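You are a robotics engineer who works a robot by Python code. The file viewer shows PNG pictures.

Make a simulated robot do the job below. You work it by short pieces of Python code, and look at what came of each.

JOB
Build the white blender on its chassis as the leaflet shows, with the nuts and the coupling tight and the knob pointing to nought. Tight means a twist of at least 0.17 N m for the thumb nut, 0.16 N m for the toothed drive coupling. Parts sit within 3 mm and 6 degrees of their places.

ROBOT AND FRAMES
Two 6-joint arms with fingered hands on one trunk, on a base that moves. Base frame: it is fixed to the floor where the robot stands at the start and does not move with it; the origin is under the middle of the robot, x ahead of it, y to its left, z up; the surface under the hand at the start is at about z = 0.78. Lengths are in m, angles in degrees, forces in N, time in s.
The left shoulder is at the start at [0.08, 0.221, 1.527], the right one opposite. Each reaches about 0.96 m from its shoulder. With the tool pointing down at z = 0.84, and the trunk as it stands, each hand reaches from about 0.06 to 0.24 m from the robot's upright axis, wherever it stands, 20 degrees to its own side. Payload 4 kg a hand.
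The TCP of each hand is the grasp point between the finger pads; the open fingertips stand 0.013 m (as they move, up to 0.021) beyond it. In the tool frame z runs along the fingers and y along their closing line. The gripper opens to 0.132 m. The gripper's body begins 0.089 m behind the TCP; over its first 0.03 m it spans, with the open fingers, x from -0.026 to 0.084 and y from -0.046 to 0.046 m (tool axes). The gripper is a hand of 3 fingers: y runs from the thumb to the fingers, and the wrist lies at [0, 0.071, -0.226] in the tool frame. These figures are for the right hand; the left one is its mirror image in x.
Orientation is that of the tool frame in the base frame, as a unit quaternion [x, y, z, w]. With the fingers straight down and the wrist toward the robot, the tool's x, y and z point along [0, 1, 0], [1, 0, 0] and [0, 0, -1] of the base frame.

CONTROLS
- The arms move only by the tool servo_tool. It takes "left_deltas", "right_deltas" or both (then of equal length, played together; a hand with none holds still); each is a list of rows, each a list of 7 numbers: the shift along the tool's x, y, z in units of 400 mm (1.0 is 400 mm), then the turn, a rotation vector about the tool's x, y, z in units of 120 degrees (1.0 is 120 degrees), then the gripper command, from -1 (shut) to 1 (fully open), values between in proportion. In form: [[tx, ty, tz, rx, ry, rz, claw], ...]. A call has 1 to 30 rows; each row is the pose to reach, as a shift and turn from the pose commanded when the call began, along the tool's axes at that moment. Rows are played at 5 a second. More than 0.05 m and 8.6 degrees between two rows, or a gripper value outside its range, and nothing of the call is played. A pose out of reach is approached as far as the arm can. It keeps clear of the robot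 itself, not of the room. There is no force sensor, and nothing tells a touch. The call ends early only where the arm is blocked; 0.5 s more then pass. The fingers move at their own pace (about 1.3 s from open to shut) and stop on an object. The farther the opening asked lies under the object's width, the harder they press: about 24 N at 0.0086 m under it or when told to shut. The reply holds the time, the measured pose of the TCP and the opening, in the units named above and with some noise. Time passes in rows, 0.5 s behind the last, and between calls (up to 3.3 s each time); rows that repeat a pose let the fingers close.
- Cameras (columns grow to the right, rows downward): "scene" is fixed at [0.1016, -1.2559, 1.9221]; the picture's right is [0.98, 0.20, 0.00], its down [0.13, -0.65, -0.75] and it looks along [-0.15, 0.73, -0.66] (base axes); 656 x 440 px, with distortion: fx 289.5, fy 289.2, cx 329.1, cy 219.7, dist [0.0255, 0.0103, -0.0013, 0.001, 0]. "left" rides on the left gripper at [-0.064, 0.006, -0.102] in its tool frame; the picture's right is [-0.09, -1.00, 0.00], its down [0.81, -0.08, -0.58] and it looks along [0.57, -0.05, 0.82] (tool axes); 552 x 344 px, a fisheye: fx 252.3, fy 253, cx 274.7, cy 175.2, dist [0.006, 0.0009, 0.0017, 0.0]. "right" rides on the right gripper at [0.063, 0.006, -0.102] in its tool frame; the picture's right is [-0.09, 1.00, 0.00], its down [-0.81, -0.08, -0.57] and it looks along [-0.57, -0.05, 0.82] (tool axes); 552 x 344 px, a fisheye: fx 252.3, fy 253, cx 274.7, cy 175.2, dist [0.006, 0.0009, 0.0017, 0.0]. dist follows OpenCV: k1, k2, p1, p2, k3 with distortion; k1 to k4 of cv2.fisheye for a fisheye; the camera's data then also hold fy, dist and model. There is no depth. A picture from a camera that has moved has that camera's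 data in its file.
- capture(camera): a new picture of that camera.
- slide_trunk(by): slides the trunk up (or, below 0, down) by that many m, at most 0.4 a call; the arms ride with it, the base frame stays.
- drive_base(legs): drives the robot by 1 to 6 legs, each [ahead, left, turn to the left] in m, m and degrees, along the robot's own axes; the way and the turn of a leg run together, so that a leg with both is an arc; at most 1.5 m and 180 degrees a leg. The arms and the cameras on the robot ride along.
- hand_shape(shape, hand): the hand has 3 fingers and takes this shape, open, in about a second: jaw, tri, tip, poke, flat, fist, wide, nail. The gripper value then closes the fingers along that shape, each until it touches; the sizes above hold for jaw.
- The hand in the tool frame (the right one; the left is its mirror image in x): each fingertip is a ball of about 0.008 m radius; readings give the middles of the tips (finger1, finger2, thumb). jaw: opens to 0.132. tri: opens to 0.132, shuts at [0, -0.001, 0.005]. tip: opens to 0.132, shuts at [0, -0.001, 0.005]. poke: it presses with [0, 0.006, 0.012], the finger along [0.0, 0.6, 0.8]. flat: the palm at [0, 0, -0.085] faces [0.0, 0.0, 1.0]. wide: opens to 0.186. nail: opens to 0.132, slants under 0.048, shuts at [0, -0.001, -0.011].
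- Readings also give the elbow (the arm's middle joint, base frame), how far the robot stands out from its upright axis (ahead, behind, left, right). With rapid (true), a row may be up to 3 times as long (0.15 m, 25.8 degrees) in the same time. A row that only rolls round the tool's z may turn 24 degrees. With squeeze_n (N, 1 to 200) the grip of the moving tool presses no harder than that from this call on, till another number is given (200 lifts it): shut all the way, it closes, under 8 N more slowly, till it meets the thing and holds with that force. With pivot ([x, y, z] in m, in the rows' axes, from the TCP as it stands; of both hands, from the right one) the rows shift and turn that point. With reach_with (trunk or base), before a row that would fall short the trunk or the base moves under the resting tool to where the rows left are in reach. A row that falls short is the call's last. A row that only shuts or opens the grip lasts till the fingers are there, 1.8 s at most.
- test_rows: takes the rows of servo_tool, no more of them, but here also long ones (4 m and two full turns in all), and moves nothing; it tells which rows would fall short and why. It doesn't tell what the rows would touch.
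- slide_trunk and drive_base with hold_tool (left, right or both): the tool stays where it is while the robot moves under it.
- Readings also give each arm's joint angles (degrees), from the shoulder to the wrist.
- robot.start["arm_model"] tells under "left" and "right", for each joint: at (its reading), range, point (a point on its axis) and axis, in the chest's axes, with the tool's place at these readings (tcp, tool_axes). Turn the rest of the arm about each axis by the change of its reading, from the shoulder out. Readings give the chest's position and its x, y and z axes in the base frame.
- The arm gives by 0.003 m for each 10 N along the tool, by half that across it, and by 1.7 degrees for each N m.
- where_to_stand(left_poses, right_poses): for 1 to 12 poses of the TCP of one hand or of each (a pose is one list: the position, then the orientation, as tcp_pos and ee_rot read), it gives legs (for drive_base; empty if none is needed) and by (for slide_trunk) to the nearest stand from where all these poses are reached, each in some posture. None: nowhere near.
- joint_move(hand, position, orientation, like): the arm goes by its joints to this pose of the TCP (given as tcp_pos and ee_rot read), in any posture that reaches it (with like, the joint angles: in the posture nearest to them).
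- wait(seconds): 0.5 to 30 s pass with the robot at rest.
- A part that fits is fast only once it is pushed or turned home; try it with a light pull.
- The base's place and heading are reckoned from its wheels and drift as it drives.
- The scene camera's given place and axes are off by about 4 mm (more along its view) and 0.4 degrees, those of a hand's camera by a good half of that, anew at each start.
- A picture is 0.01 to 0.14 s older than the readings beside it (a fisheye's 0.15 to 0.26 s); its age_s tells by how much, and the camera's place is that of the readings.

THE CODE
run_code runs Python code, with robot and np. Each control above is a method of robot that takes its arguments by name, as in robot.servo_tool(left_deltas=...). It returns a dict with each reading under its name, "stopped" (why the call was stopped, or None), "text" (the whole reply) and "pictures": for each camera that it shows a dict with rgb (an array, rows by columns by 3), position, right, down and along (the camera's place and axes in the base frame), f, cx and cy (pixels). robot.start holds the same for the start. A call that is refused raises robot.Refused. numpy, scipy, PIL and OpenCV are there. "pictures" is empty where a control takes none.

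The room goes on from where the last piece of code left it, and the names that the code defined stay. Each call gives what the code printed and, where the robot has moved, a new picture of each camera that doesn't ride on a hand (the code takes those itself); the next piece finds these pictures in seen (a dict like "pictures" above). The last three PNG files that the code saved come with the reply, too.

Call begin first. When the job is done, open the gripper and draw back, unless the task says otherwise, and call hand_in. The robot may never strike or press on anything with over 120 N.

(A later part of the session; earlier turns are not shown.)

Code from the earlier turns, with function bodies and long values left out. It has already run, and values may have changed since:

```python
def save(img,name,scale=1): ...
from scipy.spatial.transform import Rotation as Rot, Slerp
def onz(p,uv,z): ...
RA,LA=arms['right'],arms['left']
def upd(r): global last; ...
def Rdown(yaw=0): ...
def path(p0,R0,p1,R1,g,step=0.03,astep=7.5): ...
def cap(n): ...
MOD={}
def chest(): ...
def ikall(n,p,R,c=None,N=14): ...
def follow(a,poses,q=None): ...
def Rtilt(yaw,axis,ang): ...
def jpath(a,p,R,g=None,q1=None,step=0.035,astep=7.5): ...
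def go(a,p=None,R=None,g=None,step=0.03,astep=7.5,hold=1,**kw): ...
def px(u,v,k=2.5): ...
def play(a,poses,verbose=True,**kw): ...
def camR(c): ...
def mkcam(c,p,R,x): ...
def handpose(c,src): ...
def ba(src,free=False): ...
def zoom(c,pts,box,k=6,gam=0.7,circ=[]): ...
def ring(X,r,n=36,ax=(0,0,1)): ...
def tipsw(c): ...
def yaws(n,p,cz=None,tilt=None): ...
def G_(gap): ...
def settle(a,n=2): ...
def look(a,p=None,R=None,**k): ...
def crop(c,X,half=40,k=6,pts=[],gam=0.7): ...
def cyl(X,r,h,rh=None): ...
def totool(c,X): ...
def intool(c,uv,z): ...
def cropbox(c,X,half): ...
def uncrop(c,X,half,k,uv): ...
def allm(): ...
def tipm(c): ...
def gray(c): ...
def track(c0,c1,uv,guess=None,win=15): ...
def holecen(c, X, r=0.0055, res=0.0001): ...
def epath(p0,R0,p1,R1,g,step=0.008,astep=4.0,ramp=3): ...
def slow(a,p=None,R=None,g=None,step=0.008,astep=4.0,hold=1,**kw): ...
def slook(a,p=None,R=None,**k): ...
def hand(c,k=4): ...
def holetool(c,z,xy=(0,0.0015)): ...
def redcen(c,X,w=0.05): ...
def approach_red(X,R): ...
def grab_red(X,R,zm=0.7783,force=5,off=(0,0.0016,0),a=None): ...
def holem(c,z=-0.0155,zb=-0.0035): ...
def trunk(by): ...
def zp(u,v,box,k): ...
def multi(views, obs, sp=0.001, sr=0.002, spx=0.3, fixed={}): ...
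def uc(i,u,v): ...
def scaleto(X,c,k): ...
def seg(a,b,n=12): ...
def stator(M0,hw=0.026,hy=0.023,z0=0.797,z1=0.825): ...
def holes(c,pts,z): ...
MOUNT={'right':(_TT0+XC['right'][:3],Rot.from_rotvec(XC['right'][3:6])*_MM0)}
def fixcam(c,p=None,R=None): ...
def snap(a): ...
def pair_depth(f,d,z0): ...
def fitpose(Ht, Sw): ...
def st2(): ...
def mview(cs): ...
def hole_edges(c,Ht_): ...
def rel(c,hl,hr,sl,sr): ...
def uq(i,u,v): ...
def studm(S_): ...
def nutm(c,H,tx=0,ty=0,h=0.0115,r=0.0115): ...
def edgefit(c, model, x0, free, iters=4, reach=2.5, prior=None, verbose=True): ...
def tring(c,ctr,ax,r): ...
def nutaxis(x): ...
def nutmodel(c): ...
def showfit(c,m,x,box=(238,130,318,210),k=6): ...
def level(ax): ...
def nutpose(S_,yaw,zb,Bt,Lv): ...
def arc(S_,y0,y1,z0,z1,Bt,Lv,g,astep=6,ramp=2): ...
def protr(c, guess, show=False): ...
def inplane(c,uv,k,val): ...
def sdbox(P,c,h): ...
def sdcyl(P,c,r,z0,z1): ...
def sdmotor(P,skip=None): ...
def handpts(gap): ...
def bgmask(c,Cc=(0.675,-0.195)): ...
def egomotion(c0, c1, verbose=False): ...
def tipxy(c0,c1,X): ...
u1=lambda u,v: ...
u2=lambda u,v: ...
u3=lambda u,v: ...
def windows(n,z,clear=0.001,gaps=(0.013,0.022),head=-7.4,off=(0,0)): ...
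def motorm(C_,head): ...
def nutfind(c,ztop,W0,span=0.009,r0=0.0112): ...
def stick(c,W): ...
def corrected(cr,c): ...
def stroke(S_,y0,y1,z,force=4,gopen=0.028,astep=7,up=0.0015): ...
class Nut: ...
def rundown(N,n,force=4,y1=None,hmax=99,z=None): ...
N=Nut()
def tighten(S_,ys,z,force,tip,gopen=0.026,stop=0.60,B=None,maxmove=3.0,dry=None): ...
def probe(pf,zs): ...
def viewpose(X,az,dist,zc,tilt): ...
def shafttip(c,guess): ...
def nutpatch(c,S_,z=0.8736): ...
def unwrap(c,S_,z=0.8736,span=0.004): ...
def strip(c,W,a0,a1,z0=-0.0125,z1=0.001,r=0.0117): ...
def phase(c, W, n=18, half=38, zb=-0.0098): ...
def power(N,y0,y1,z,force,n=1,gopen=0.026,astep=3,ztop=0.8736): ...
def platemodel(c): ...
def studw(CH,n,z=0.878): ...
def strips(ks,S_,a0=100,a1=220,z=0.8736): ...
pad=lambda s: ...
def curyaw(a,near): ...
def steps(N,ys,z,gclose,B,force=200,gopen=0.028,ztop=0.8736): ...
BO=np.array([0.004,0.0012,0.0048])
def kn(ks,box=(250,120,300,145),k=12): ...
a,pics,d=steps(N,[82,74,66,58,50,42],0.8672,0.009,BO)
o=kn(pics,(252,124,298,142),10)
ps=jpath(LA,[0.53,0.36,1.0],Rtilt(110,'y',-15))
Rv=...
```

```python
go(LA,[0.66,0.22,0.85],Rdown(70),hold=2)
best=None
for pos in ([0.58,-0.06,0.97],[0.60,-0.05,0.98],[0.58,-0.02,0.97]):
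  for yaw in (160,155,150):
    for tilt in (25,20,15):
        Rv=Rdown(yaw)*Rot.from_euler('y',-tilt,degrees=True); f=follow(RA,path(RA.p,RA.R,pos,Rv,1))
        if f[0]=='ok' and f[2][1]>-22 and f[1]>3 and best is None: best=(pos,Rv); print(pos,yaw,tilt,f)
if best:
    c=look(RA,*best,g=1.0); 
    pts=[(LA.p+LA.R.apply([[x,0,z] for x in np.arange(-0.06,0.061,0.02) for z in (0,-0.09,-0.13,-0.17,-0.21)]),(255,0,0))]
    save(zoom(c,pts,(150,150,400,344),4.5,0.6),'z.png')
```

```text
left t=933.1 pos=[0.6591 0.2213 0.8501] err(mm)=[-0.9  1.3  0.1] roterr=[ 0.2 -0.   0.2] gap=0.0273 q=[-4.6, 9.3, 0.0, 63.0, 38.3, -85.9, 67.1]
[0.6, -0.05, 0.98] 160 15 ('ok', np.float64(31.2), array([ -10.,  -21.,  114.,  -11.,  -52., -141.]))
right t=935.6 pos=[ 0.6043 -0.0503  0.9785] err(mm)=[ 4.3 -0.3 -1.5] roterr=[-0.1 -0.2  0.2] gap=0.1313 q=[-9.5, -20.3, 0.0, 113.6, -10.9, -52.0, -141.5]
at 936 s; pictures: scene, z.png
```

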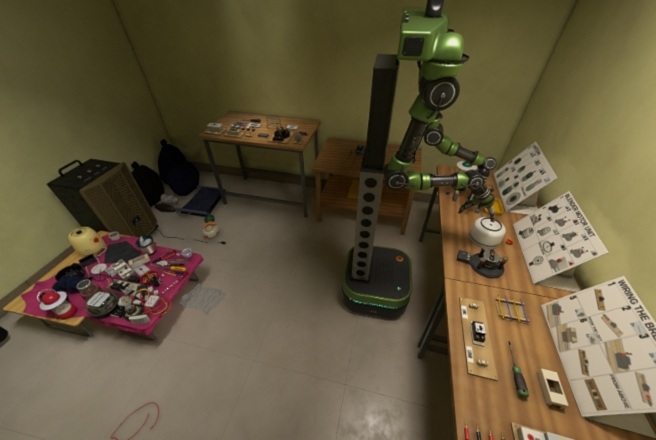

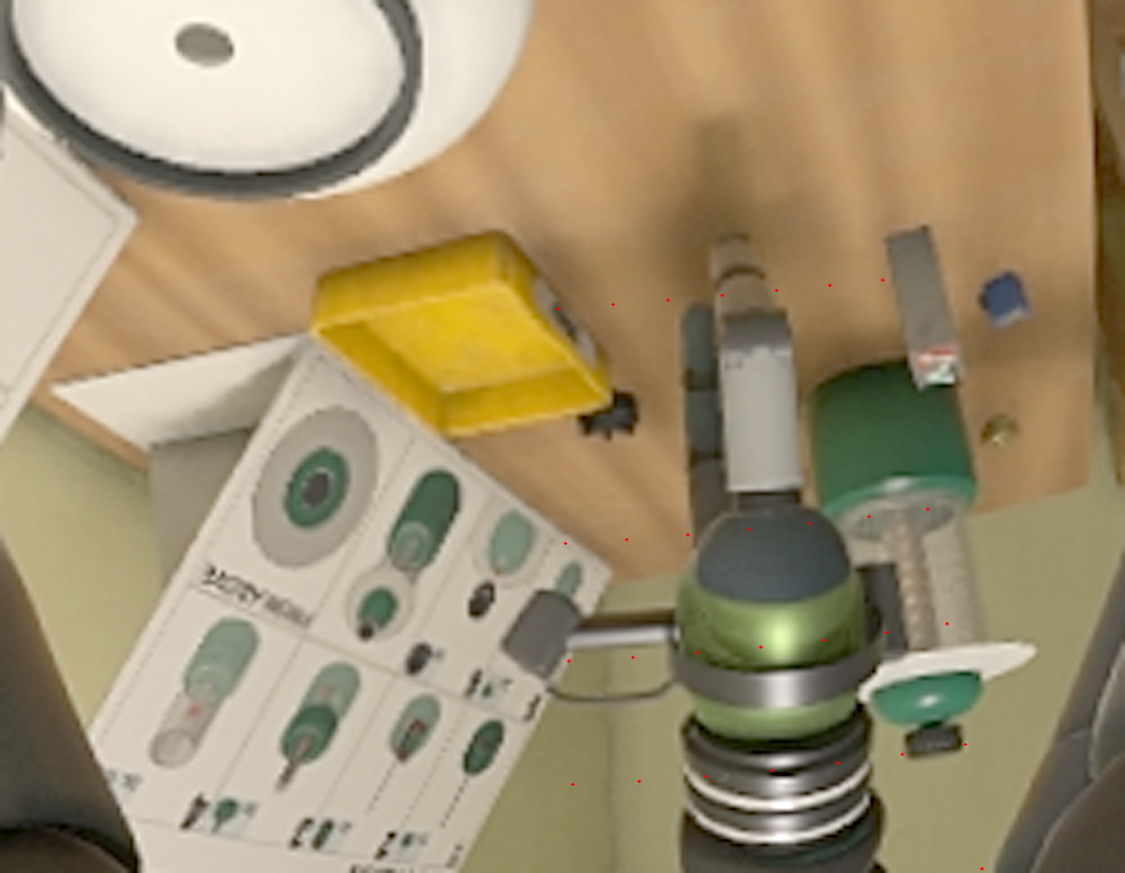

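```python
import inspect
names=['Rdown','Rtilt','G_','play','go','slow','look','slook','settle','jpath','jgo','follow','path','epath','ikall','yaws','trunk','snap','cap','save','zoom','crop','uncrop','zp','topview','proj','onz','tri','multi','intool','totool','approach_red','grab_red','upd']
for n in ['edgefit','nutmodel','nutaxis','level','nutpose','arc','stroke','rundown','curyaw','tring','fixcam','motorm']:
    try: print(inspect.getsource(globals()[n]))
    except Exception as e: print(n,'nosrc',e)
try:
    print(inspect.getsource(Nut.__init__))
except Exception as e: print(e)
print(vars(N))
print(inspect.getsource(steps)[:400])
c=cap('scene'); save(c['rgb'],'s.png',2)
```

```text
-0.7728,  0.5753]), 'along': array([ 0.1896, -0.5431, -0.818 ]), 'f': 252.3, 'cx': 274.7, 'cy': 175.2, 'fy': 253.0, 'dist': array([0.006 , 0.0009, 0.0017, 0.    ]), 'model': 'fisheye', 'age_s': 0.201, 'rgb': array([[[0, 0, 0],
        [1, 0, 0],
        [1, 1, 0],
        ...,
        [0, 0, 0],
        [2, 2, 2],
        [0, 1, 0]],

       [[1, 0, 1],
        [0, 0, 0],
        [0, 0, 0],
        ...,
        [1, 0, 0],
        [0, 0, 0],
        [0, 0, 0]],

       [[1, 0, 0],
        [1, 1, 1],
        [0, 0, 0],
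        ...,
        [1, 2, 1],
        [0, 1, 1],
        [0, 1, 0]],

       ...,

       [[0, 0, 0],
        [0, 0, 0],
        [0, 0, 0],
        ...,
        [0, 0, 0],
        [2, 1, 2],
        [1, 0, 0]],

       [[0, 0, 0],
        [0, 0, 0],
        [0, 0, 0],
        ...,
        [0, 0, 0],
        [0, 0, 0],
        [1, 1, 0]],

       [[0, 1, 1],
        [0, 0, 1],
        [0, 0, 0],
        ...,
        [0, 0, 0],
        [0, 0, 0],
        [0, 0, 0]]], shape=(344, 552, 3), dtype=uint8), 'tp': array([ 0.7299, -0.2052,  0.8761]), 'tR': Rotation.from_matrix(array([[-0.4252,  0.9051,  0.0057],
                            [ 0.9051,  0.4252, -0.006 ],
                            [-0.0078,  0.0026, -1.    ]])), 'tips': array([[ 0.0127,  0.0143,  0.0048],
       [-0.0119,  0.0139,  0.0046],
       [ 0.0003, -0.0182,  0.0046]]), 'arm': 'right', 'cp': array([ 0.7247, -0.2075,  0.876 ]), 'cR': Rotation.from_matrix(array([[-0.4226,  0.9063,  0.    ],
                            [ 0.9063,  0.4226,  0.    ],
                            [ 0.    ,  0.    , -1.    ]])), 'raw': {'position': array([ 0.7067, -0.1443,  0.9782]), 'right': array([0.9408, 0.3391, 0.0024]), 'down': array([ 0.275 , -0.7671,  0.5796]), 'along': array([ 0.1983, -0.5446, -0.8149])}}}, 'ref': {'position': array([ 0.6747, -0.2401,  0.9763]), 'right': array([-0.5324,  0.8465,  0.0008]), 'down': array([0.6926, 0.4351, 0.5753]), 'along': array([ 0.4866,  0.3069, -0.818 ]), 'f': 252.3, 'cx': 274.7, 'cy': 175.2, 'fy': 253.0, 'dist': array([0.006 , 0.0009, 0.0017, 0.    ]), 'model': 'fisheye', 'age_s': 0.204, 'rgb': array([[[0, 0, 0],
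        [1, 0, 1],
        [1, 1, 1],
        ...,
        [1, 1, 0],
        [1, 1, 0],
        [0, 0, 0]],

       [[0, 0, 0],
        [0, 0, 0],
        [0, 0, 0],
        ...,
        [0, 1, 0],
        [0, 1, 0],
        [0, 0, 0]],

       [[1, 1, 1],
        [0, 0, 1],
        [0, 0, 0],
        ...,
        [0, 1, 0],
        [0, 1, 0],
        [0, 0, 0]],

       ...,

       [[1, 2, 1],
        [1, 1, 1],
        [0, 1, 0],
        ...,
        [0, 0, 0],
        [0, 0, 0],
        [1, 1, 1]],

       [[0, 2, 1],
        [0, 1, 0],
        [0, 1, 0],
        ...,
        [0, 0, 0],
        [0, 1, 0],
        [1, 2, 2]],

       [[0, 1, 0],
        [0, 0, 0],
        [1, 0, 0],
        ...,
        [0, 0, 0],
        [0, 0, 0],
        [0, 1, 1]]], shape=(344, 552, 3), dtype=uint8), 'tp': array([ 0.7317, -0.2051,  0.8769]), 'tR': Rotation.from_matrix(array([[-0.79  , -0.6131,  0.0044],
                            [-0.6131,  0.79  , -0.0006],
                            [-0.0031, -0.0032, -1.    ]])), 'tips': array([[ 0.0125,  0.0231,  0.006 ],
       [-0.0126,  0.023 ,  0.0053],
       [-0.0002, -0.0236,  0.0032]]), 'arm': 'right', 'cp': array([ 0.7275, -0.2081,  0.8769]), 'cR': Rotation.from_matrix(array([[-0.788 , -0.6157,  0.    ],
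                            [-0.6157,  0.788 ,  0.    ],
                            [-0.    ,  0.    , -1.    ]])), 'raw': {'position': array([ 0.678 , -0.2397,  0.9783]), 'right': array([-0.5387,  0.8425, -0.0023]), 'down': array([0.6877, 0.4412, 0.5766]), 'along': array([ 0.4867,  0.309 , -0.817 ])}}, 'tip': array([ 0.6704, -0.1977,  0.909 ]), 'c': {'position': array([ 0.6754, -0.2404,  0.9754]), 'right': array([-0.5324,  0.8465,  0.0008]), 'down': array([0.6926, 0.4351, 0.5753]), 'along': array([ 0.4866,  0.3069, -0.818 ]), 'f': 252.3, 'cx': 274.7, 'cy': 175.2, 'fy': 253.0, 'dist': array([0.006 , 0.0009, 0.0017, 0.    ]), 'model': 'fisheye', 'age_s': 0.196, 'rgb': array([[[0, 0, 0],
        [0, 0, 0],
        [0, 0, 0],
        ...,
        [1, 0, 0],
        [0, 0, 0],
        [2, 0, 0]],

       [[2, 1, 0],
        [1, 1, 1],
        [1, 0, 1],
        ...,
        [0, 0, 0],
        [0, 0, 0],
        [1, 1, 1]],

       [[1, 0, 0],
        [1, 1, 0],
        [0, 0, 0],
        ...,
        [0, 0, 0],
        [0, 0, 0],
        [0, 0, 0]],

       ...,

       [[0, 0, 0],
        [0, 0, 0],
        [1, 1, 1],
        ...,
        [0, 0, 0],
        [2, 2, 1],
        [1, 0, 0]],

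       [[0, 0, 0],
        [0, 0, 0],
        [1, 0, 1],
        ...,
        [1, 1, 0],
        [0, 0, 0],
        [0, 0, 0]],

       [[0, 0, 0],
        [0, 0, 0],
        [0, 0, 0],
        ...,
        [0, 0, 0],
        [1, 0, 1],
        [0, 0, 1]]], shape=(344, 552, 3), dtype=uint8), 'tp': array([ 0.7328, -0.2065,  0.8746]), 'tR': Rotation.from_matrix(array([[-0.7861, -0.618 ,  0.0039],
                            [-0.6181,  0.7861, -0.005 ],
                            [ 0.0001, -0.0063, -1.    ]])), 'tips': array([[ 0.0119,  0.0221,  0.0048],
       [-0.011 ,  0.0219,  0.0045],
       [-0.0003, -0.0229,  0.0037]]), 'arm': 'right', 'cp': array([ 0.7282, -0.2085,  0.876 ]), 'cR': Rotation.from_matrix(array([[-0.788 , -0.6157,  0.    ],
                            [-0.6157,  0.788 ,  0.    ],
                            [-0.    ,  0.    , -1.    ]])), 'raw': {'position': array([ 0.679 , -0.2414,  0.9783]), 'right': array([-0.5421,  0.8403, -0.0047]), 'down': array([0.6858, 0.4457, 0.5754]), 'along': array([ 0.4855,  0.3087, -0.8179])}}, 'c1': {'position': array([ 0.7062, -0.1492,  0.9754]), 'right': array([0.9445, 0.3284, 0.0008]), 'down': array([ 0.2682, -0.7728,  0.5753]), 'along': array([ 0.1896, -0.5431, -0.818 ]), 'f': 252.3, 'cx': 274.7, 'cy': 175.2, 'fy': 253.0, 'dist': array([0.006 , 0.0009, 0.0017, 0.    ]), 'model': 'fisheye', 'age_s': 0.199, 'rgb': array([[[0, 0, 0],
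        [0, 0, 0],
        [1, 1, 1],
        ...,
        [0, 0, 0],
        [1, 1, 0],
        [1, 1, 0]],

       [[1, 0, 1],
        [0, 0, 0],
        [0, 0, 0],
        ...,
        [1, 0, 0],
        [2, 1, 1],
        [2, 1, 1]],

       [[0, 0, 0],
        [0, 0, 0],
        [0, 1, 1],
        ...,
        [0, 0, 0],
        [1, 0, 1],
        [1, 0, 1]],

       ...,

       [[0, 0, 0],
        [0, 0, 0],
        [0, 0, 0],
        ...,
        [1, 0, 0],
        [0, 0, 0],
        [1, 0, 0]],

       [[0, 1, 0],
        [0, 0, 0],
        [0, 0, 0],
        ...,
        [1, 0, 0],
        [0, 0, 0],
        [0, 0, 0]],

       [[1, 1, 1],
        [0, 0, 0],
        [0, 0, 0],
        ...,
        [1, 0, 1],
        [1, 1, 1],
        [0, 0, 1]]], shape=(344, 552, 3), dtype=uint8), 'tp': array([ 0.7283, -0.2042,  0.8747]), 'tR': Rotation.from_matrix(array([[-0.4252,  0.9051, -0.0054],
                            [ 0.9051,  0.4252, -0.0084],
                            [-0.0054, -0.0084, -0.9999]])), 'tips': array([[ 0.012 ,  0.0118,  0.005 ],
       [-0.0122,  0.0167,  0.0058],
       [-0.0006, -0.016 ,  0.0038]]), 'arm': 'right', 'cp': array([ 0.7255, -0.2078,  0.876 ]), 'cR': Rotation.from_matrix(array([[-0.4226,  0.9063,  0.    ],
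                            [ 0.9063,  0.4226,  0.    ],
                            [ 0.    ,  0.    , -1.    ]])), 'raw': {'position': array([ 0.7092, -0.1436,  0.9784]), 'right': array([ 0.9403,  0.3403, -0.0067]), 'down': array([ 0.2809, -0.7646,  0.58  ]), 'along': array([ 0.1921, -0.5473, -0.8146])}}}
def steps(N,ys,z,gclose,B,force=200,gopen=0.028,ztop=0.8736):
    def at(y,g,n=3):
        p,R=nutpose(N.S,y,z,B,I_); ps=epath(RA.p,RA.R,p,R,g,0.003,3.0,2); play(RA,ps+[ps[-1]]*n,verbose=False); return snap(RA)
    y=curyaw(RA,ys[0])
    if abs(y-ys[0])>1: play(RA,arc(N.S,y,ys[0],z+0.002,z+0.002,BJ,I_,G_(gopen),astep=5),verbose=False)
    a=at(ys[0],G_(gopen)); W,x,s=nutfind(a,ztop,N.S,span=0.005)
at 936 s; pictures: s.png
```

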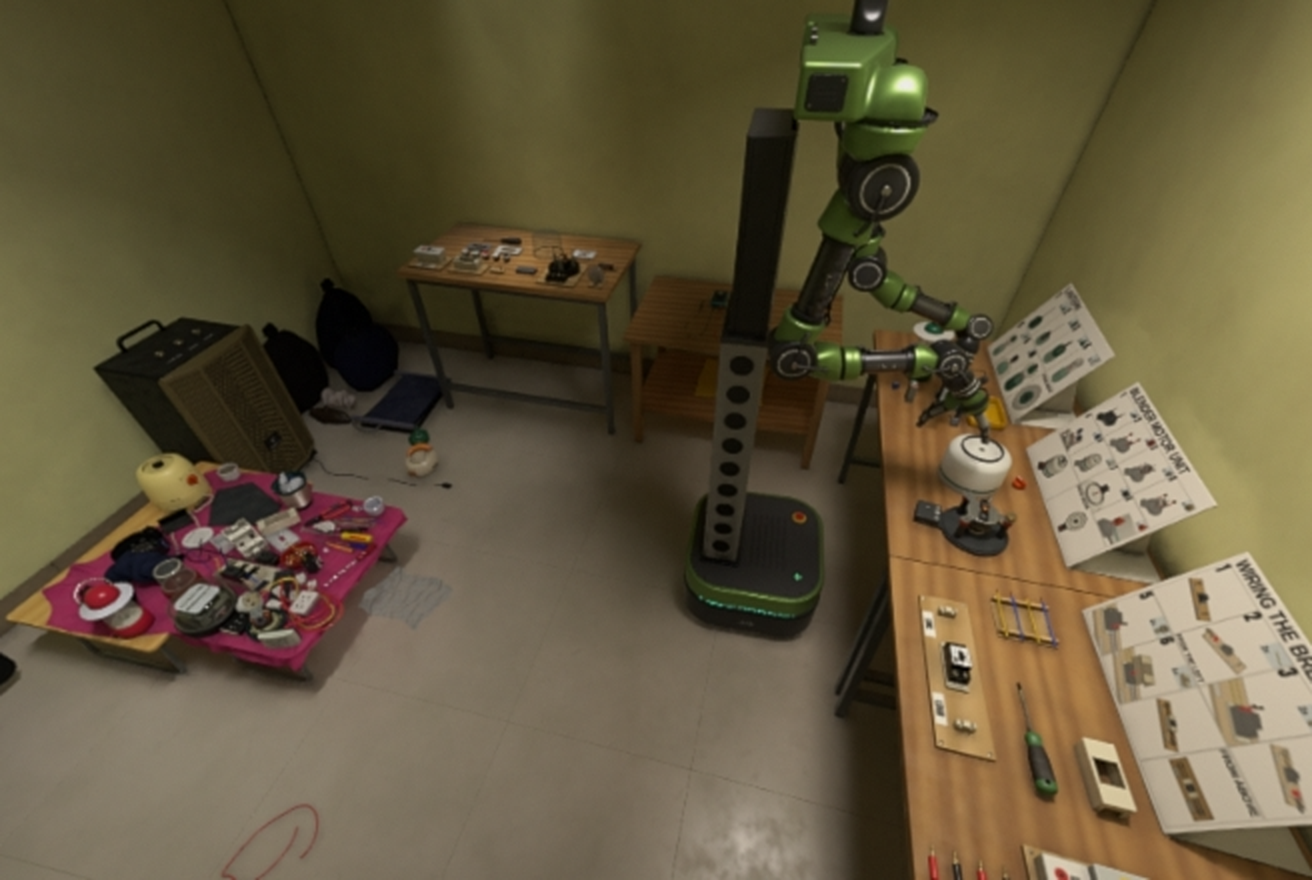

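```python
print(chest()[0])
for cz in (1.58,1.5,1.42):
    print('cz',cz)
    for nm,p in dict(nut2=(0.583,0.568,0.778),nut2h=(0.583,0.60,0.90),nut2hh=(0.583,0.60,1.03),nut3=(0.678,0.559,0.778),nut3h=(0.678,0.60,0.9),drop=(0.58,0.18,0.778),droph=(0.58,0.18,0.95),coup=(0.784,0.412,0.778),b1=(0.687,0.367,0.78),b2=(0.56,0.389,0.78)).items():
        print('  ',nm,yaws('left',p,cz))
    print('  R drop',yaws('right',(0.58,0.18,0.778),cz),yaws('right',(0.58,0.12,0.778),cz))
print(LA.q,RA.q)
```

```text
[0.193  0.0978 1.5802]
cz 1.58
   nut2 [[-180, -150], [-130, -40], [110, 170]]
   nut2h [[-180, -150], [-130, 0], [80, 170]]
   nut2hh [[-180, -150], [-120, -40], [130, 170]]
   nut3 [[-180, -160], [-140, -110], [170, 170]]
   nut3h [[-180, -160], [-130, 0], [70, 170]]
   drop [[-180, 170]]
   droph [[-180, -100], [50, 140], [170, 170]]
   coup []
   b1 [[-180, -180], [-160, -80], [100, 170]]
   b2 [[-180, 170]]
  R drop [[-180, -60], [150, 170]] [[-180, -150], [-130, -30], [100, 170]]
cz 1.5
   nut2 [[-180, -150], [-130, 170]]
   nut2h [[-180, -150], [-130, -30], [110, 170]]
   nut2hh [[-180, -150], [-120, -60], [140, 170]]
   nut3 [[-180, -160], [-140, -30], [90, 170]]
   nut3h [[-180, -160], [-130, -30], [100, 170]]
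   drop [[-180, -50], [0, 150], [170, 170]]
   droph [[-180, -110], [70, 140], [170, 170]]
   coup [[-180, -180], [-160, -90], [110, 170]]
   b1 [[-180, -180], [-160, 170]]
   b2 [[-180, -180], [-160, -20], [50, 170]]
  R drop [[-180, -150], [-120, 170]] [[-180, -150], [-130, 170]]
cz 1.42
   nut2 [[-180, -150], [-130, -20], [100, 170]]
   nut2h [[-180, -150], [-120, -50], [130, 170]]
   nut2hh [[-180, -160], [-120, -80], [160, 170]]
   nut3 [[-180, -160], [-140, -20], [80, 170]]
   nut3h [[-180, -160], [-130, -50], [120, 170]]
   drop [[-180, -90], [40, 140], [170, 170]]
   droph [[-180, -130], [80, 140], [170, 170]]
   coup [[-180, -180], [-160, -20], [40, 170]]
   b1 [[-160, -50], [70, 170]]
   b2 [[-180, -180], [-150, -60], [80, 170]]
  R drop [[-180, -150], [-120, -10], [100, 170]] [[-180, -150], [-130, -30], [100, 170]]
[-4.7, 9.4, 0.0, 62.9, 38.3, -85.8, 67.0] [-9.5, -20.3, 0.0, 113.6, -10.9, -52.0, -141.5]
at 936 s; pictures: none, as the robot has not moved
```

```python
print(MOD['left'].keys() if hasattr(MOD['left'],'keys') else '')
print([ (j['range']) for j in robot.start['arm_model']['left']['joints']] if 'joints' in robot.start['arm_model']['left'] else robot.start['arm_model']['left'].keys())
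print(follow(RA,path(RA.p,RA.R,[0.68,-0.10,1.06],RA.R,1)))
print(follow(LA,path(LA.p,LA.R,[0.66,0.22,1.02],Rdown(130),1)))
for y in (120,135,150,165):
    cp,cR=chest(); c2=(cp-[0,0,0.08],cR)
    print(y,[np.round(s) .tolist() for s in ikall('left',(0.62,0.62,1.03),Rdown(y),c2)],[np.round(s).tolist() for s in ikall('left',(0.583,0.568,0.778),Rdown(y),c2)],[np.round(s).tolist() for s in ikall('left',(0.678,0.559,0.778),Rdown(y),c2)])
```

```text
dict_keys(['at', 'rg', 'pt', 'ax', 'K', 'tcp', 'R'])
dict_keys(['at', 'range', 'point', 'axis', 'slides', 'tcp', 'tool_axes'])
('ok', np.float64(16.4), array([   1.,   -8.,  116.,   -1.,  -67., -156.]))
('ok', np.float64(29.9), array([ -7.,  -5., 108.,  27., -74., 136.]))
120 [] [[48.0, 10.0, 63.0, 38.0, -88.0, 66.0], [48.0, 10.0, 63.0, -142.0, 88.0, -114.0]] [[39.0, 23.0, 44.0, 40.0, -78.0, 69.0], [39.0, 23.0, 44.0, -140.0, 78.0, -111.0]]
135 [[49.0, 16.0, 99.0, 43.0, -111.0, 103.0], [49.0, 16.0, 99.0, -137.0, 111.0, -77.0]] [[48.0, 7.0, 67.0, 41.0, -80.0, 77.0], [48.0, 7.0, 67.0, -139.0, 80.0, -103.0]] [[39.0, 19.0, 51.0, 43.0, -71.0, 81.0], [39.0, 19.0, 51.0, -137.0, 71.0, -99.0]]
150 [[49.0, 13.0, 102.0, 40.0, -103.0, 114.0], [49.0, 13.0, 102.0, -140.0, 103.0, -66.0]] [[48.0, 4.0, 71.0, 42.0, -71.0, 89.0], [48.0, 4.0, 71.0, -138.0, 71.0, -91.0]] [[38.0, 15.0, 56.0, -137.0, 62.0, -86.0], [38.0, 15.0, 56.0, 43.0, -62.0, 94.0]]
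165 [[48.0, 10.0, 106.0, -145.0, 95.0, -54.0], [48.0, 10.0, 106.0, 35.0, -95.0, 126.0]] [[47.0, 1.0, 74.0, -139.0, 61.0, -78.0], [47.0, 1.0, 74.0, 41.0, -61.0, 102.0]] [[37.0, 12.0, 61.0, -140.0, 53.0, -71.0], [37.0, 12.0, 61.0, 40.0, -53.0, 109.0]]
at 936 s; pictures: none, as the robot has not moved
```

```python
print(MOD['left']['rg'])
go(RA,[0.68,-0.10,1.06])
go(LA,[0.66,0.22,0.98],Rdown(110))
go(LA,[0.66,0.22,1.12],Rdown(150))
trunk(-0.08)
print(follow(LA,path(LA.p,LA.R,[0.62,0.62,1.04],Rdown(160),LA.g)))
r=robot.hand_shape(shape='nail',hand='left'); upd(r); LA.g=1.0
c=look(LA,[0.64,0.36,1.05],Rdown(160),g=G_(0.035))
save(zoom(c,[],(0,0,552,344),2),'a.png')
```

```text
[[-107.  107.]
 [ -66.  124.]
 [   2.  147.]
 [-164.  164.]
 [-115.  115.]
 [-172.  172.]]
right t=937.4 pos=[ 0.6837 -0.1006  1.0586] err(mm)=[ 3.7 -0.6 -1.4] roterr=[-0.1 -0.2  0.2] gap=0.1313 q=[1.7, -7.7, 0.0, 116.5, -1.1, -66.3, -156.1]
left t=939.2 pos=[0.658  0.2211 0.9812] err(mm)=[-2.   1.1  1.2] roterr=[0.1 0.1 0.4] gap=0.0273 q=[-5.4, -2.8, 0.0, 99.7, 36.1, -79.6, 114.2]
left t=941.4 pos=[0.6586 0.2211 1.1192] err(mm)=[-1.4  1.1 -0.8] roterr=[-0.2 -0.1  0.2] gap=0.0273 q=[-11.2, -3.1, 0.0, 123.7, 12.3, -82.2, 163.7]
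right t=943.0 pos=[ 0.684  -0.1005  0.9797] err(mm)=[ 4.  -0.5 -0.3] roterr=[-0.1 -0.2  0.2] gap=0.1313 q=[1.8, -7.7, 0.0, 115.9, -1.0, -65.7, -156.1]
left t=943.0 pos=[0.6578 0.2219 1.0399] err(mm)=[-2.2  1.9 -0.1] roterr=[-0.2 -0.1  0.2] gap=0.0273 q=[-11.1, -3.3, 0.0, 123.5, 12.3, -81.7, 163.5]
[0.193, 0.0983, 1.5037] [-0.754, 0.086]
('ok', np.float64(12.2), array([ 49.,  11., 105.,  37., -98., 123.]))
left t=946.1 pos=[0.6366 0.362  1.0496] err(mm)=[-3.4  2.  -0.4] roterr=[0.2 0.5 0.2] gap=0.0342 q=[12.0, -6.3, 0.0, 128.5, 19.8, -87.1, 153.2]
at 946 s; pictures: scene, a.png
```

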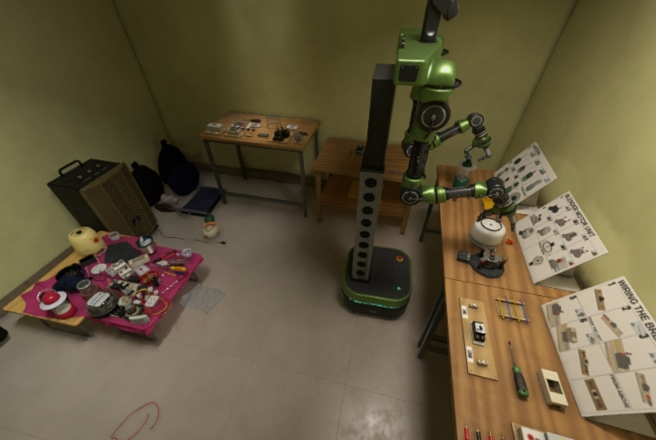

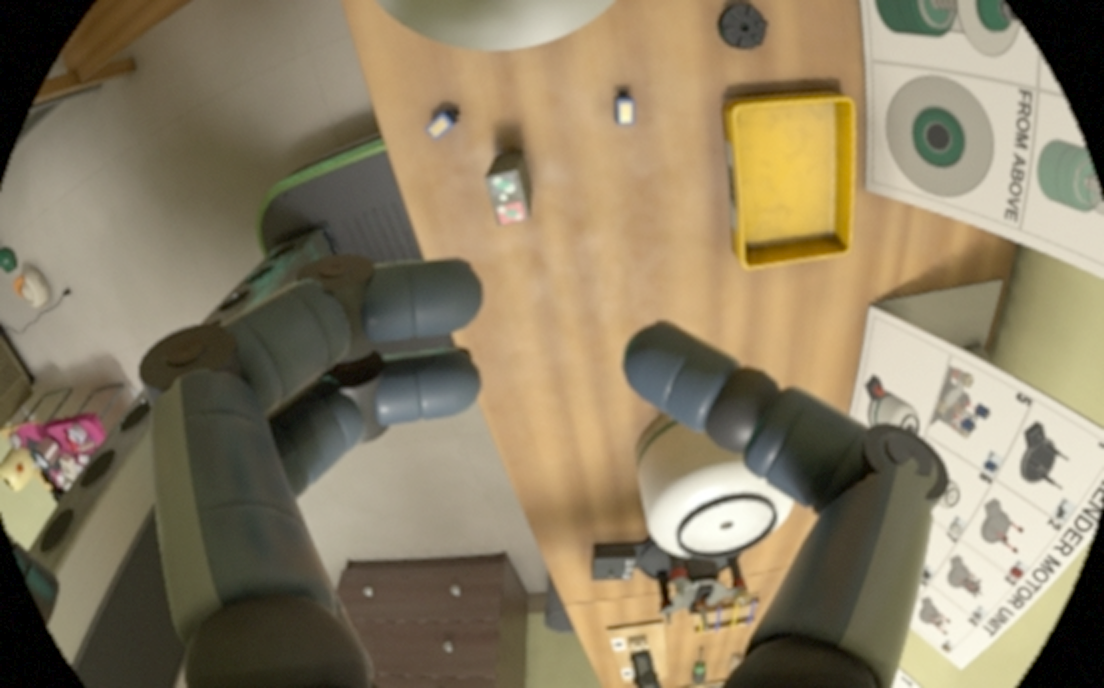

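```python
LV=[c]
c=look(LA,[0.63,0.52,1.06],Rdown(160)); LV.append(c)
c=look(LA,[0.62,0.66,1.03],Rdown(160)); LV.append(c)
N2=np.array([0.583,0.568,0.795]);N3=np.array([0.678,0.559,0.795]);LC=np.array([0.645,0.484,0.947])
pts=[(ring(N2,0.012,12),(255,0,0)),(ring(N3,0.012,12),(255,0,0)),(ring(LC,0.06,24),(255,0,255))]
save(zoom(LV[1],pts,(0,0,552,344),2),'a.png');save(zoom(c,pts,(0,0,552,344),2),'b.png')
```

```text
left t=948.8 pos=[0.6281 0.5202 1.0607] err(mm)=[-1.9  0.2  0.7] roterr=[0.2 0.5 0.2] gap=0.0343 q=[37.3, 3.4, 0.0, 119.9, 32.8, -97.6, 134.7]
left t=950.6 pos=[0.6174 0.6623 1.0305] err(mm)=[-2.6  2.3  0.5] roterr=[0.2 0.4 0.2] gap=0.0343 q=[52.4, 14.7, 0.0, 99.5, 38.0, -98.0, 118.6]
at 951 s; pictures: scene, a.png, b.png
```

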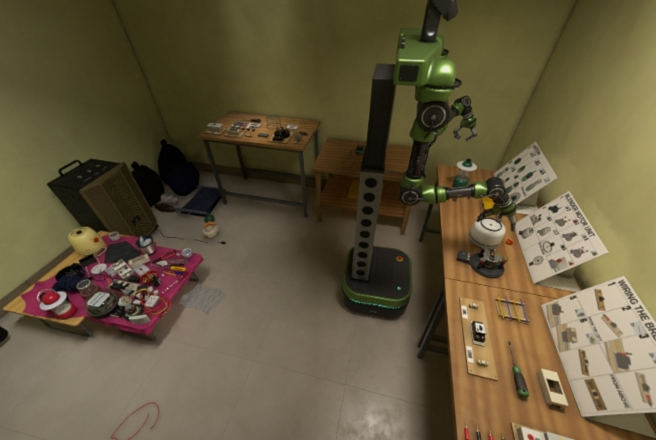

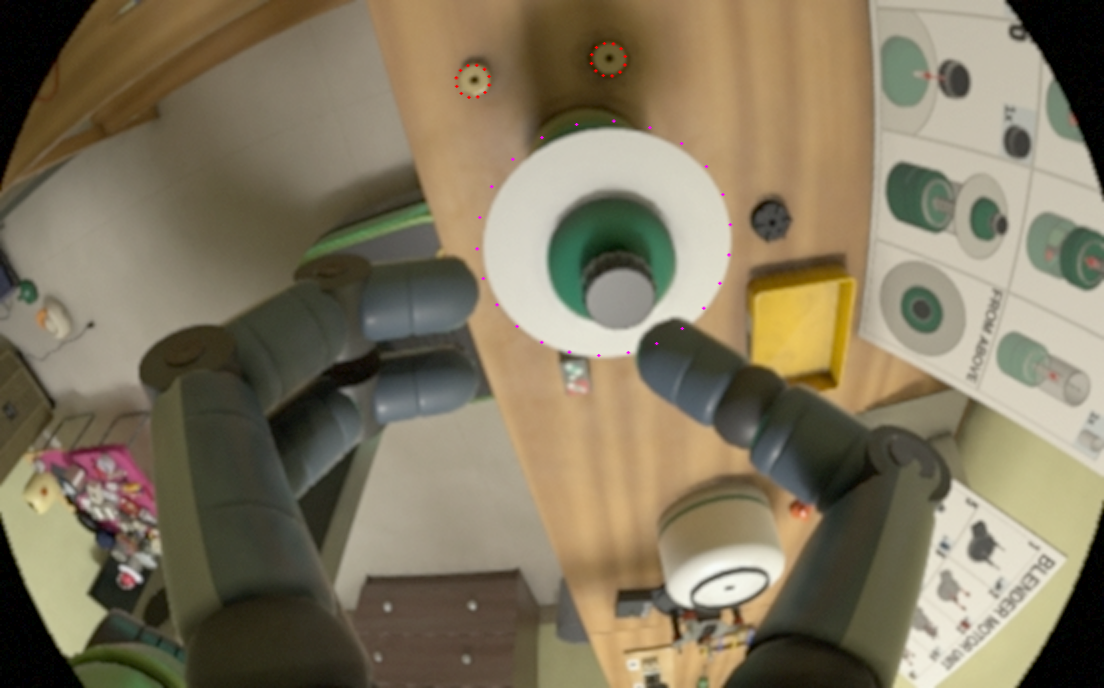

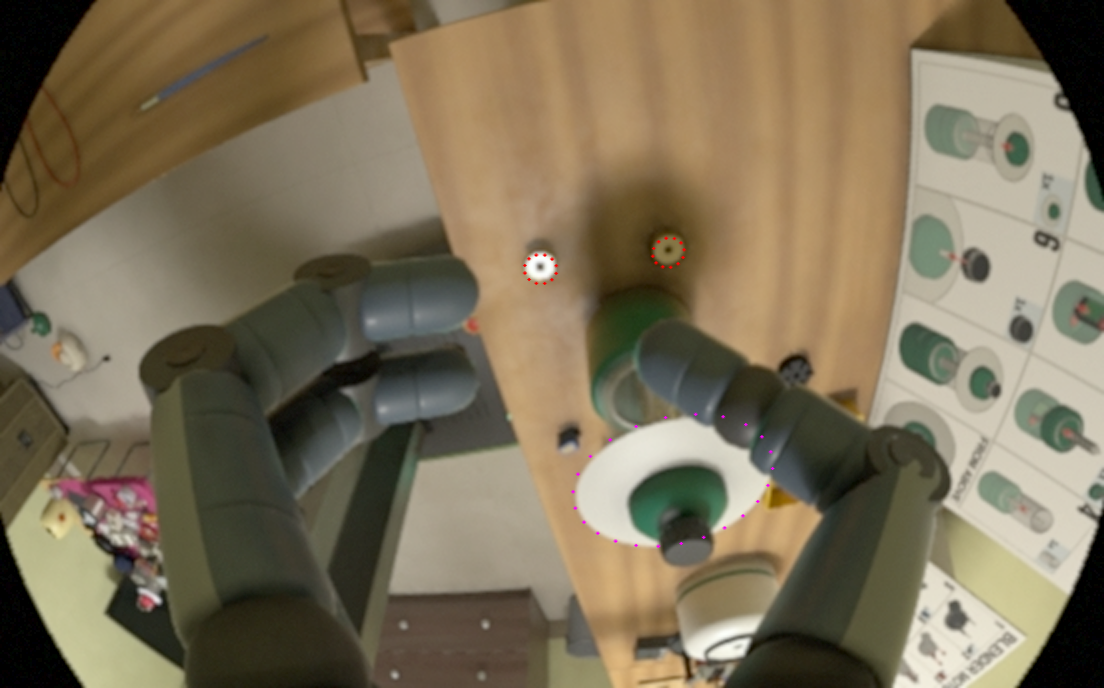

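```python
def Rt(yaw,t): return Rdown(yaw)*Rot.from_euler('y',t,degrees=True)
d2=(N2-LC)[:2]; d2/=np.linalg.norm(d2); d2=np.r_[d2,0]
R2=Rt(195,6)
P0=N2+0.08*d2
ps=path(LA.p,LA.R,[P0[0],P0[1],0.98],R2,LA.g)+path([P0[0],P0[1],0.98],R2,[P0[0],P0[1],0.82],R2,LA.g)+path([P0[0],P0[1],0.82],R2,[N2[0],N2[1],0.778],R2,LA.g)
print(follow(LA,ps))
go(LA,[P0[0],P0[1],0.98],R2)
c=look(LA,[P0[0],P0[1],0.83]); LV.append(c)
def balls(c,r=0.008):
    o=[]
    for t in c['tips']:
        X=c['tp']+c['tR'].apply(t) if c['arm'] not in MOUNT else c['cp']+c['cR'].apply(t)
        o.append((ring(X,r,20,ax=X-c['position']),(0,255,0)))
    return o
save(zoom(c,pts+balls(c),(130,40,430,300),4),'a.png'); print(c['tips'])
```

```text
('ok', np.float64(20.8), array([ 46.,  -1.,  76.,  34., -47., 133.]))
left t=952.0 pos=[0.5317 0.6341 0.981 ] err(mm)=[-3.8  1.7  1. ] roterr=[ 0.3 -0.1  0.5] gap=0.0343 q=[59.4, -1.1, 0.0, 110.3, 30.7, -82.0, 141.1]
left t=953.9 pos=[0.5307 0.6336 0.8309] err(mm)=[-4.8  1.2  0.9] roterr=[0.1 0.  0.4] gap=0.0343 q=[59.4, -1.2, 0.0, 85.4, 35.2, -61.2, 127.0]
[[-0.0122  0.0257 -0.0107]
 [ 0.0117  0.025  -0.011 ]
 [-0.0012 -0.0272 -0.0106]]
at 954 s; pictures: scene, a.png
```

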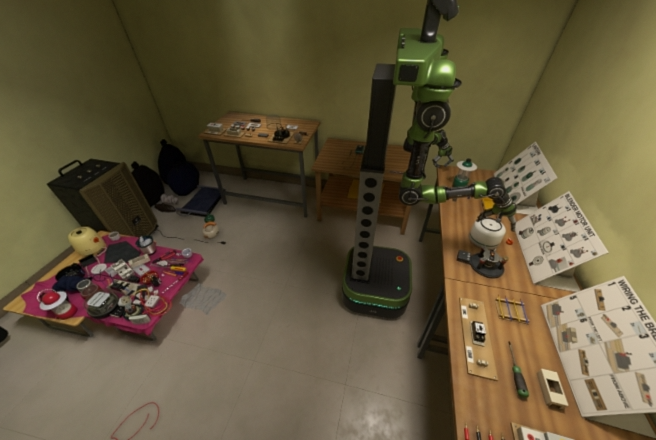

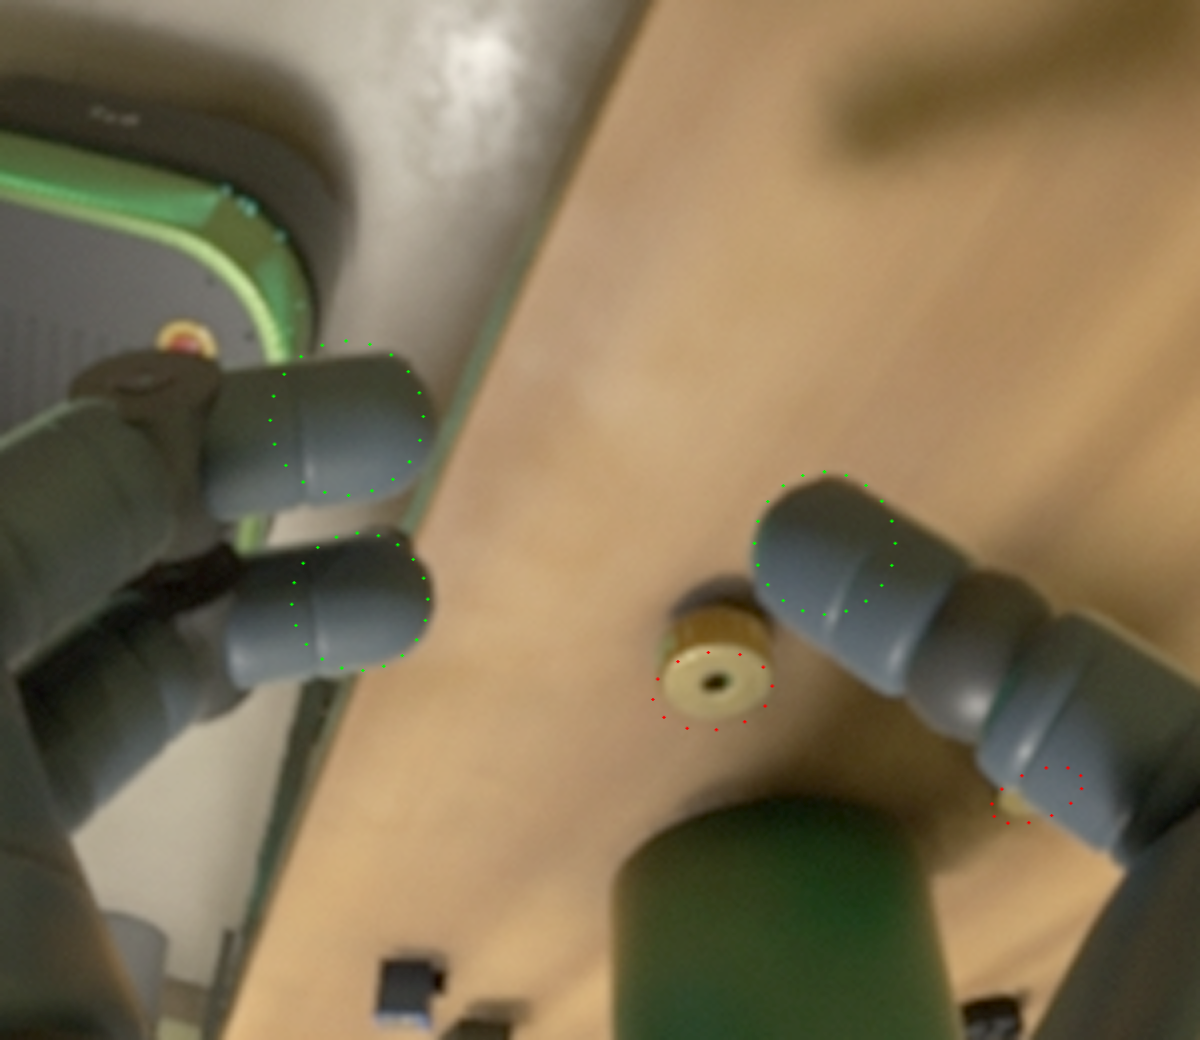

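```python
ts=[];Qs=[]
for v in LV:
    ts.append(v['tR'].inv().apply(v['raw']['position']-v['tp'])); Qs.append(v['tR'].inv()*Rot.from_matrix(np.stack([v['raw'][k] for k in('right','down','along')],1)))
print(np.array(ts)); MOUNT['left']=(np.mean(ts,0),Rot.concatenate(Qs).mean())
c=fixcam(c); uv=zp(714,682,(130,40,430,300),4); N2c=onz(c,uv,0.795); print(N2c)
tcp=N2c-0.03*np.array([0.594,-0.805,0])
c=slook(LA,[tcp[0],tcp[1],0.803],step=0.012)
X,rh=holecen(c,N2c); print(X,rh)
save(zoom(c,cyl(X,0.01175,0.0133,0.0033)+balls(c)+[(ring(LC,0.06,60),(255,0,255))],(100,40,460,344),3),'a.png')
```

```text
[[-0.0615  0.0068 -0.1036]
 [-0.0628  0.0061 -0.1013]
 [-0.0617  0.0077 -0.1015]
 [-0.0623  0.0062 -0.1016]]
[0.5861 0.5692 0.795 ]
left t=955.8 pos=[0.5656 0.5943 0.8029] err(mm)=[-2.6  0.9 -0.1] roterr=[0.1 0.  0.4] gap=0.0343 q=[51.3, -2.0, 0.0, 81.5, 33.8, -52.7, 131.5]
[0.5866 0.5688 0.795 ] 0.0033865476874015443
at 956 s; pictures: scene, a.png
```

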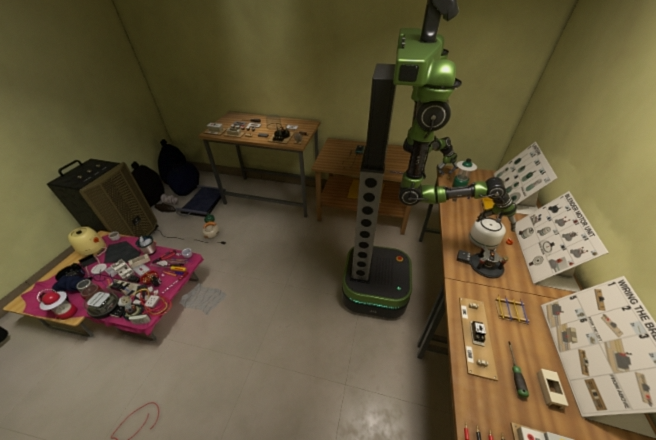

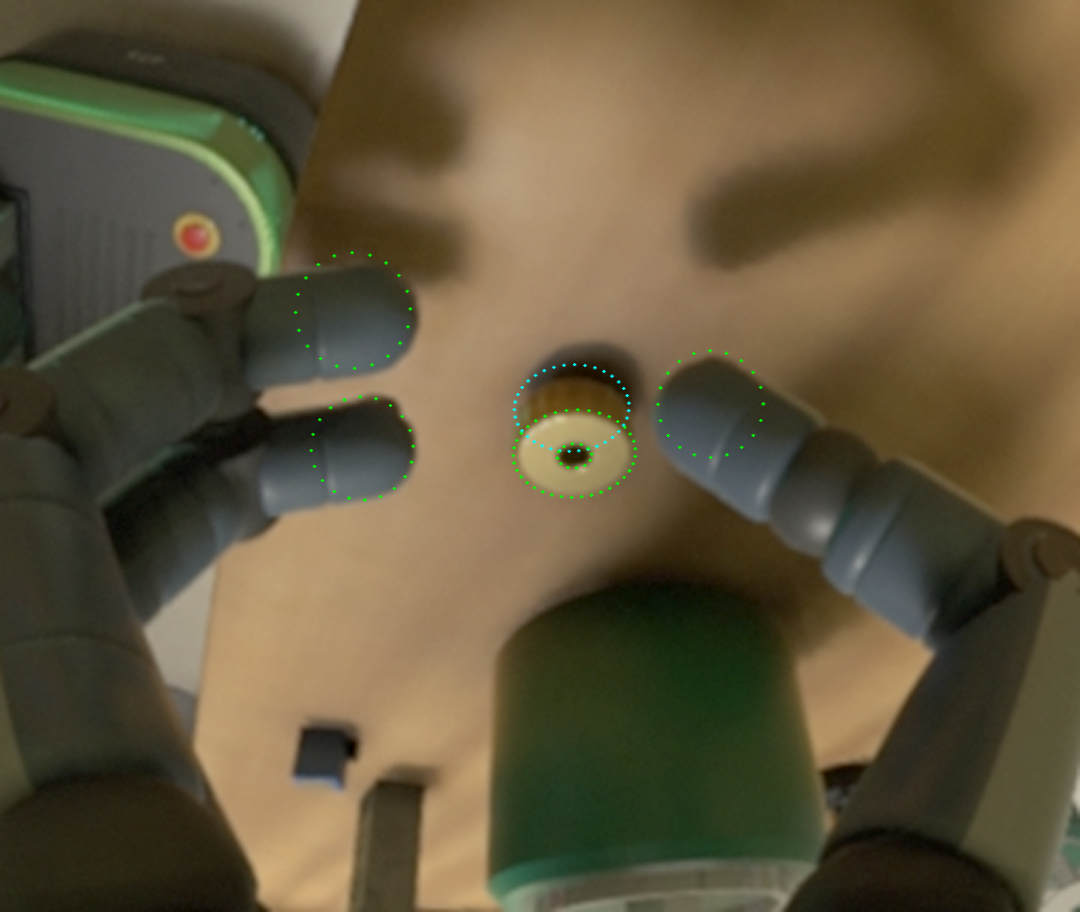

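```python
N2c=X.copy()
tcp=N2c-R2.apply([0,0.0016,-0.011])
c=slook(LA,[tcp[0],tcp[1],0.797],step=0.008)
X,rh=holecen(c,N2c); print(X,rh,totool(c,X))
ca,cb,cc=grab_red(X,R2,zm=0.7793,off=(0,0.0016,-0.011),a=LA)
print(LA.gap)
bx=(170,90,380,250)
save(np.vstack([np.hstack([zoom(k,[],bx,3) for k in (c,ca)]),np.hstack([zoom(k,[],bx,3) for k in (cb,cc)])]),'a.png')
```

```text
left t=957.7 pos=[0.5851 0.5686 0.7965] err(mm)=[-3.4  0.5 -0.5] roterr=[0.2 0.1 0.3] gap=0.0343 q=[46.2, -2.7, 0.0, 81.3, 31.7, -49.2, 136.4]
[0.5869 0.5693 0.795 ] 0.003599334986798216 [-0.0017  0.0013  0.0018]
left t=959.3 pos=[0.5843 0.5707 0.7865] err(mm)=[-4.4  2.1  0.7] roterr=[0.2 0.1 0.3] gap=0.0343 q=[46.4, -2.0, 0.0, 78.5, 32.8, -47.6, 134.7]
left t=960.7 pos=[0.5853 0.5706 0.7809] err(mm)=[-3.4  2.  -0.6] roterr=[ 0.  -0.1  0.5] gap=0.0343 q=[46.2, -1.7, 0.0, 77.4, 33.1, -46.9, 134.3]
left t=961.8 pos=[0.5845 0.5704 0.7796] err(mm)=[-4.2  1.8  0. ] roterr=[0.2 0.1 0.5] gap=0.0343 q=[46.3, -1.6, 0.0, 77.0, 33.3, -46.6, 134.0]
left t=963.3 pos=[0.5844 0.5702 0.7792] err(mm)=[-4.3  1.6 -0.4] roterr=[0.2 0.1 0.3] gap=0.0144 q=[46.3, -1.7, 0.0, 77.0, 33.3, -46.6, 134.0]
[[-0.0118  0.0152 -0.0113]
 [ 0.0123  0.0148 -0.0104]
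 [ 0.0001 -0.0162 -0.0115]]
left t=965.5 pos=[0.5854 0.5697 0.7912] err(mm)=[-3.3  1.1 -0.4] roterr=[0.2 0.1 0.3] gap=0.0143 q=[46.2, -2.4, 0.0, 80.0, 32.2, -48.5, 135.7]
0.0143
at 966 s; pictures: scene, a.png
```

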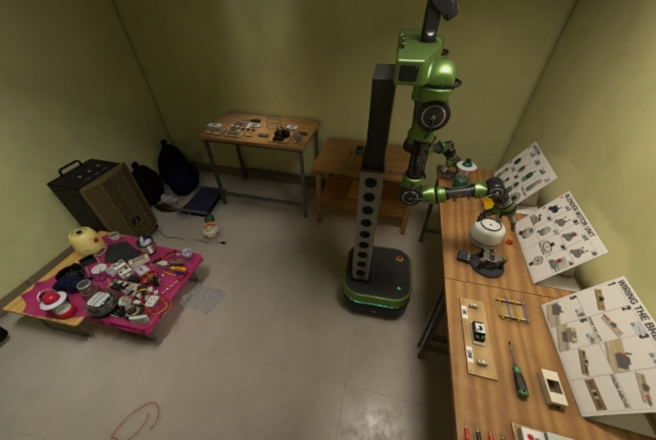

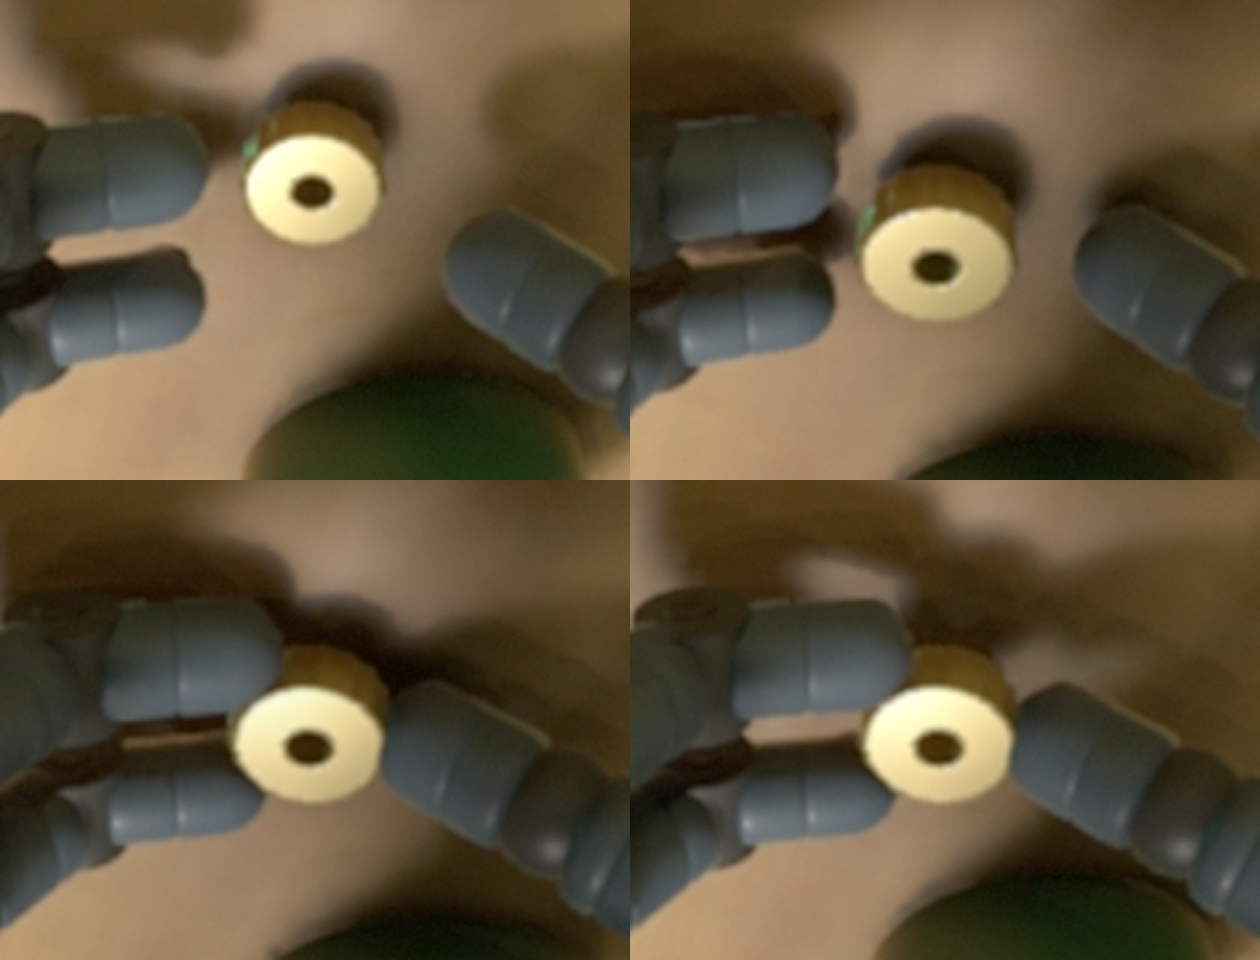

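```python
print(yaws('right',(0.64,0.17,0.778)),yaws('right',(0.58,0.17,0.778)),yaws('right',(0.64,0.24,0.778)))
P1=np.array([0.548,0.63,0.80]); RD=Rt(150,6)
way=[(P1,R2),([0.548,0.63,1.0],R2),([0.555,0.40,1.0],Rt(165,6)),([0.58,0.18,0.90],RD),([0.58,0.18,0.80],RD)]
ps=[];p,R=LA.p,LA.R
for q,Q in way: ps+=epath(p,R,q,Q,-1,0.012,4); p,R=q,Q
print(follow(LA,ps),len(ps))
if follow(LA,ps)[0]=='ok':
    play(LA,ps+[ps[-1]]*2); c=snap(LA); save(zoom(c,[],(0,0,552,344),2),'a.png')
```

```text
[[-180, -150], [-130, -20], [90, 170]] [[-180, -150], [-130, 170]] [[-180, -150], [-130, -50], [140, 170]]
('ok', np.float64(6.3), array([-18., -14.,  92.,  19., -41., 159.])) 84
left t=983.8 pos=[0.5783 0.1788 0.7988] err(mm)=[-1.7 -1.2 -1.2] roterr=[0.2 0.2 0.2] gap=0.0133 q=[-18.6, -14.2, 0.0, 92.5, 18.1, -41.1, 161.0]
at 984 s; pictures: scene, a.png
```

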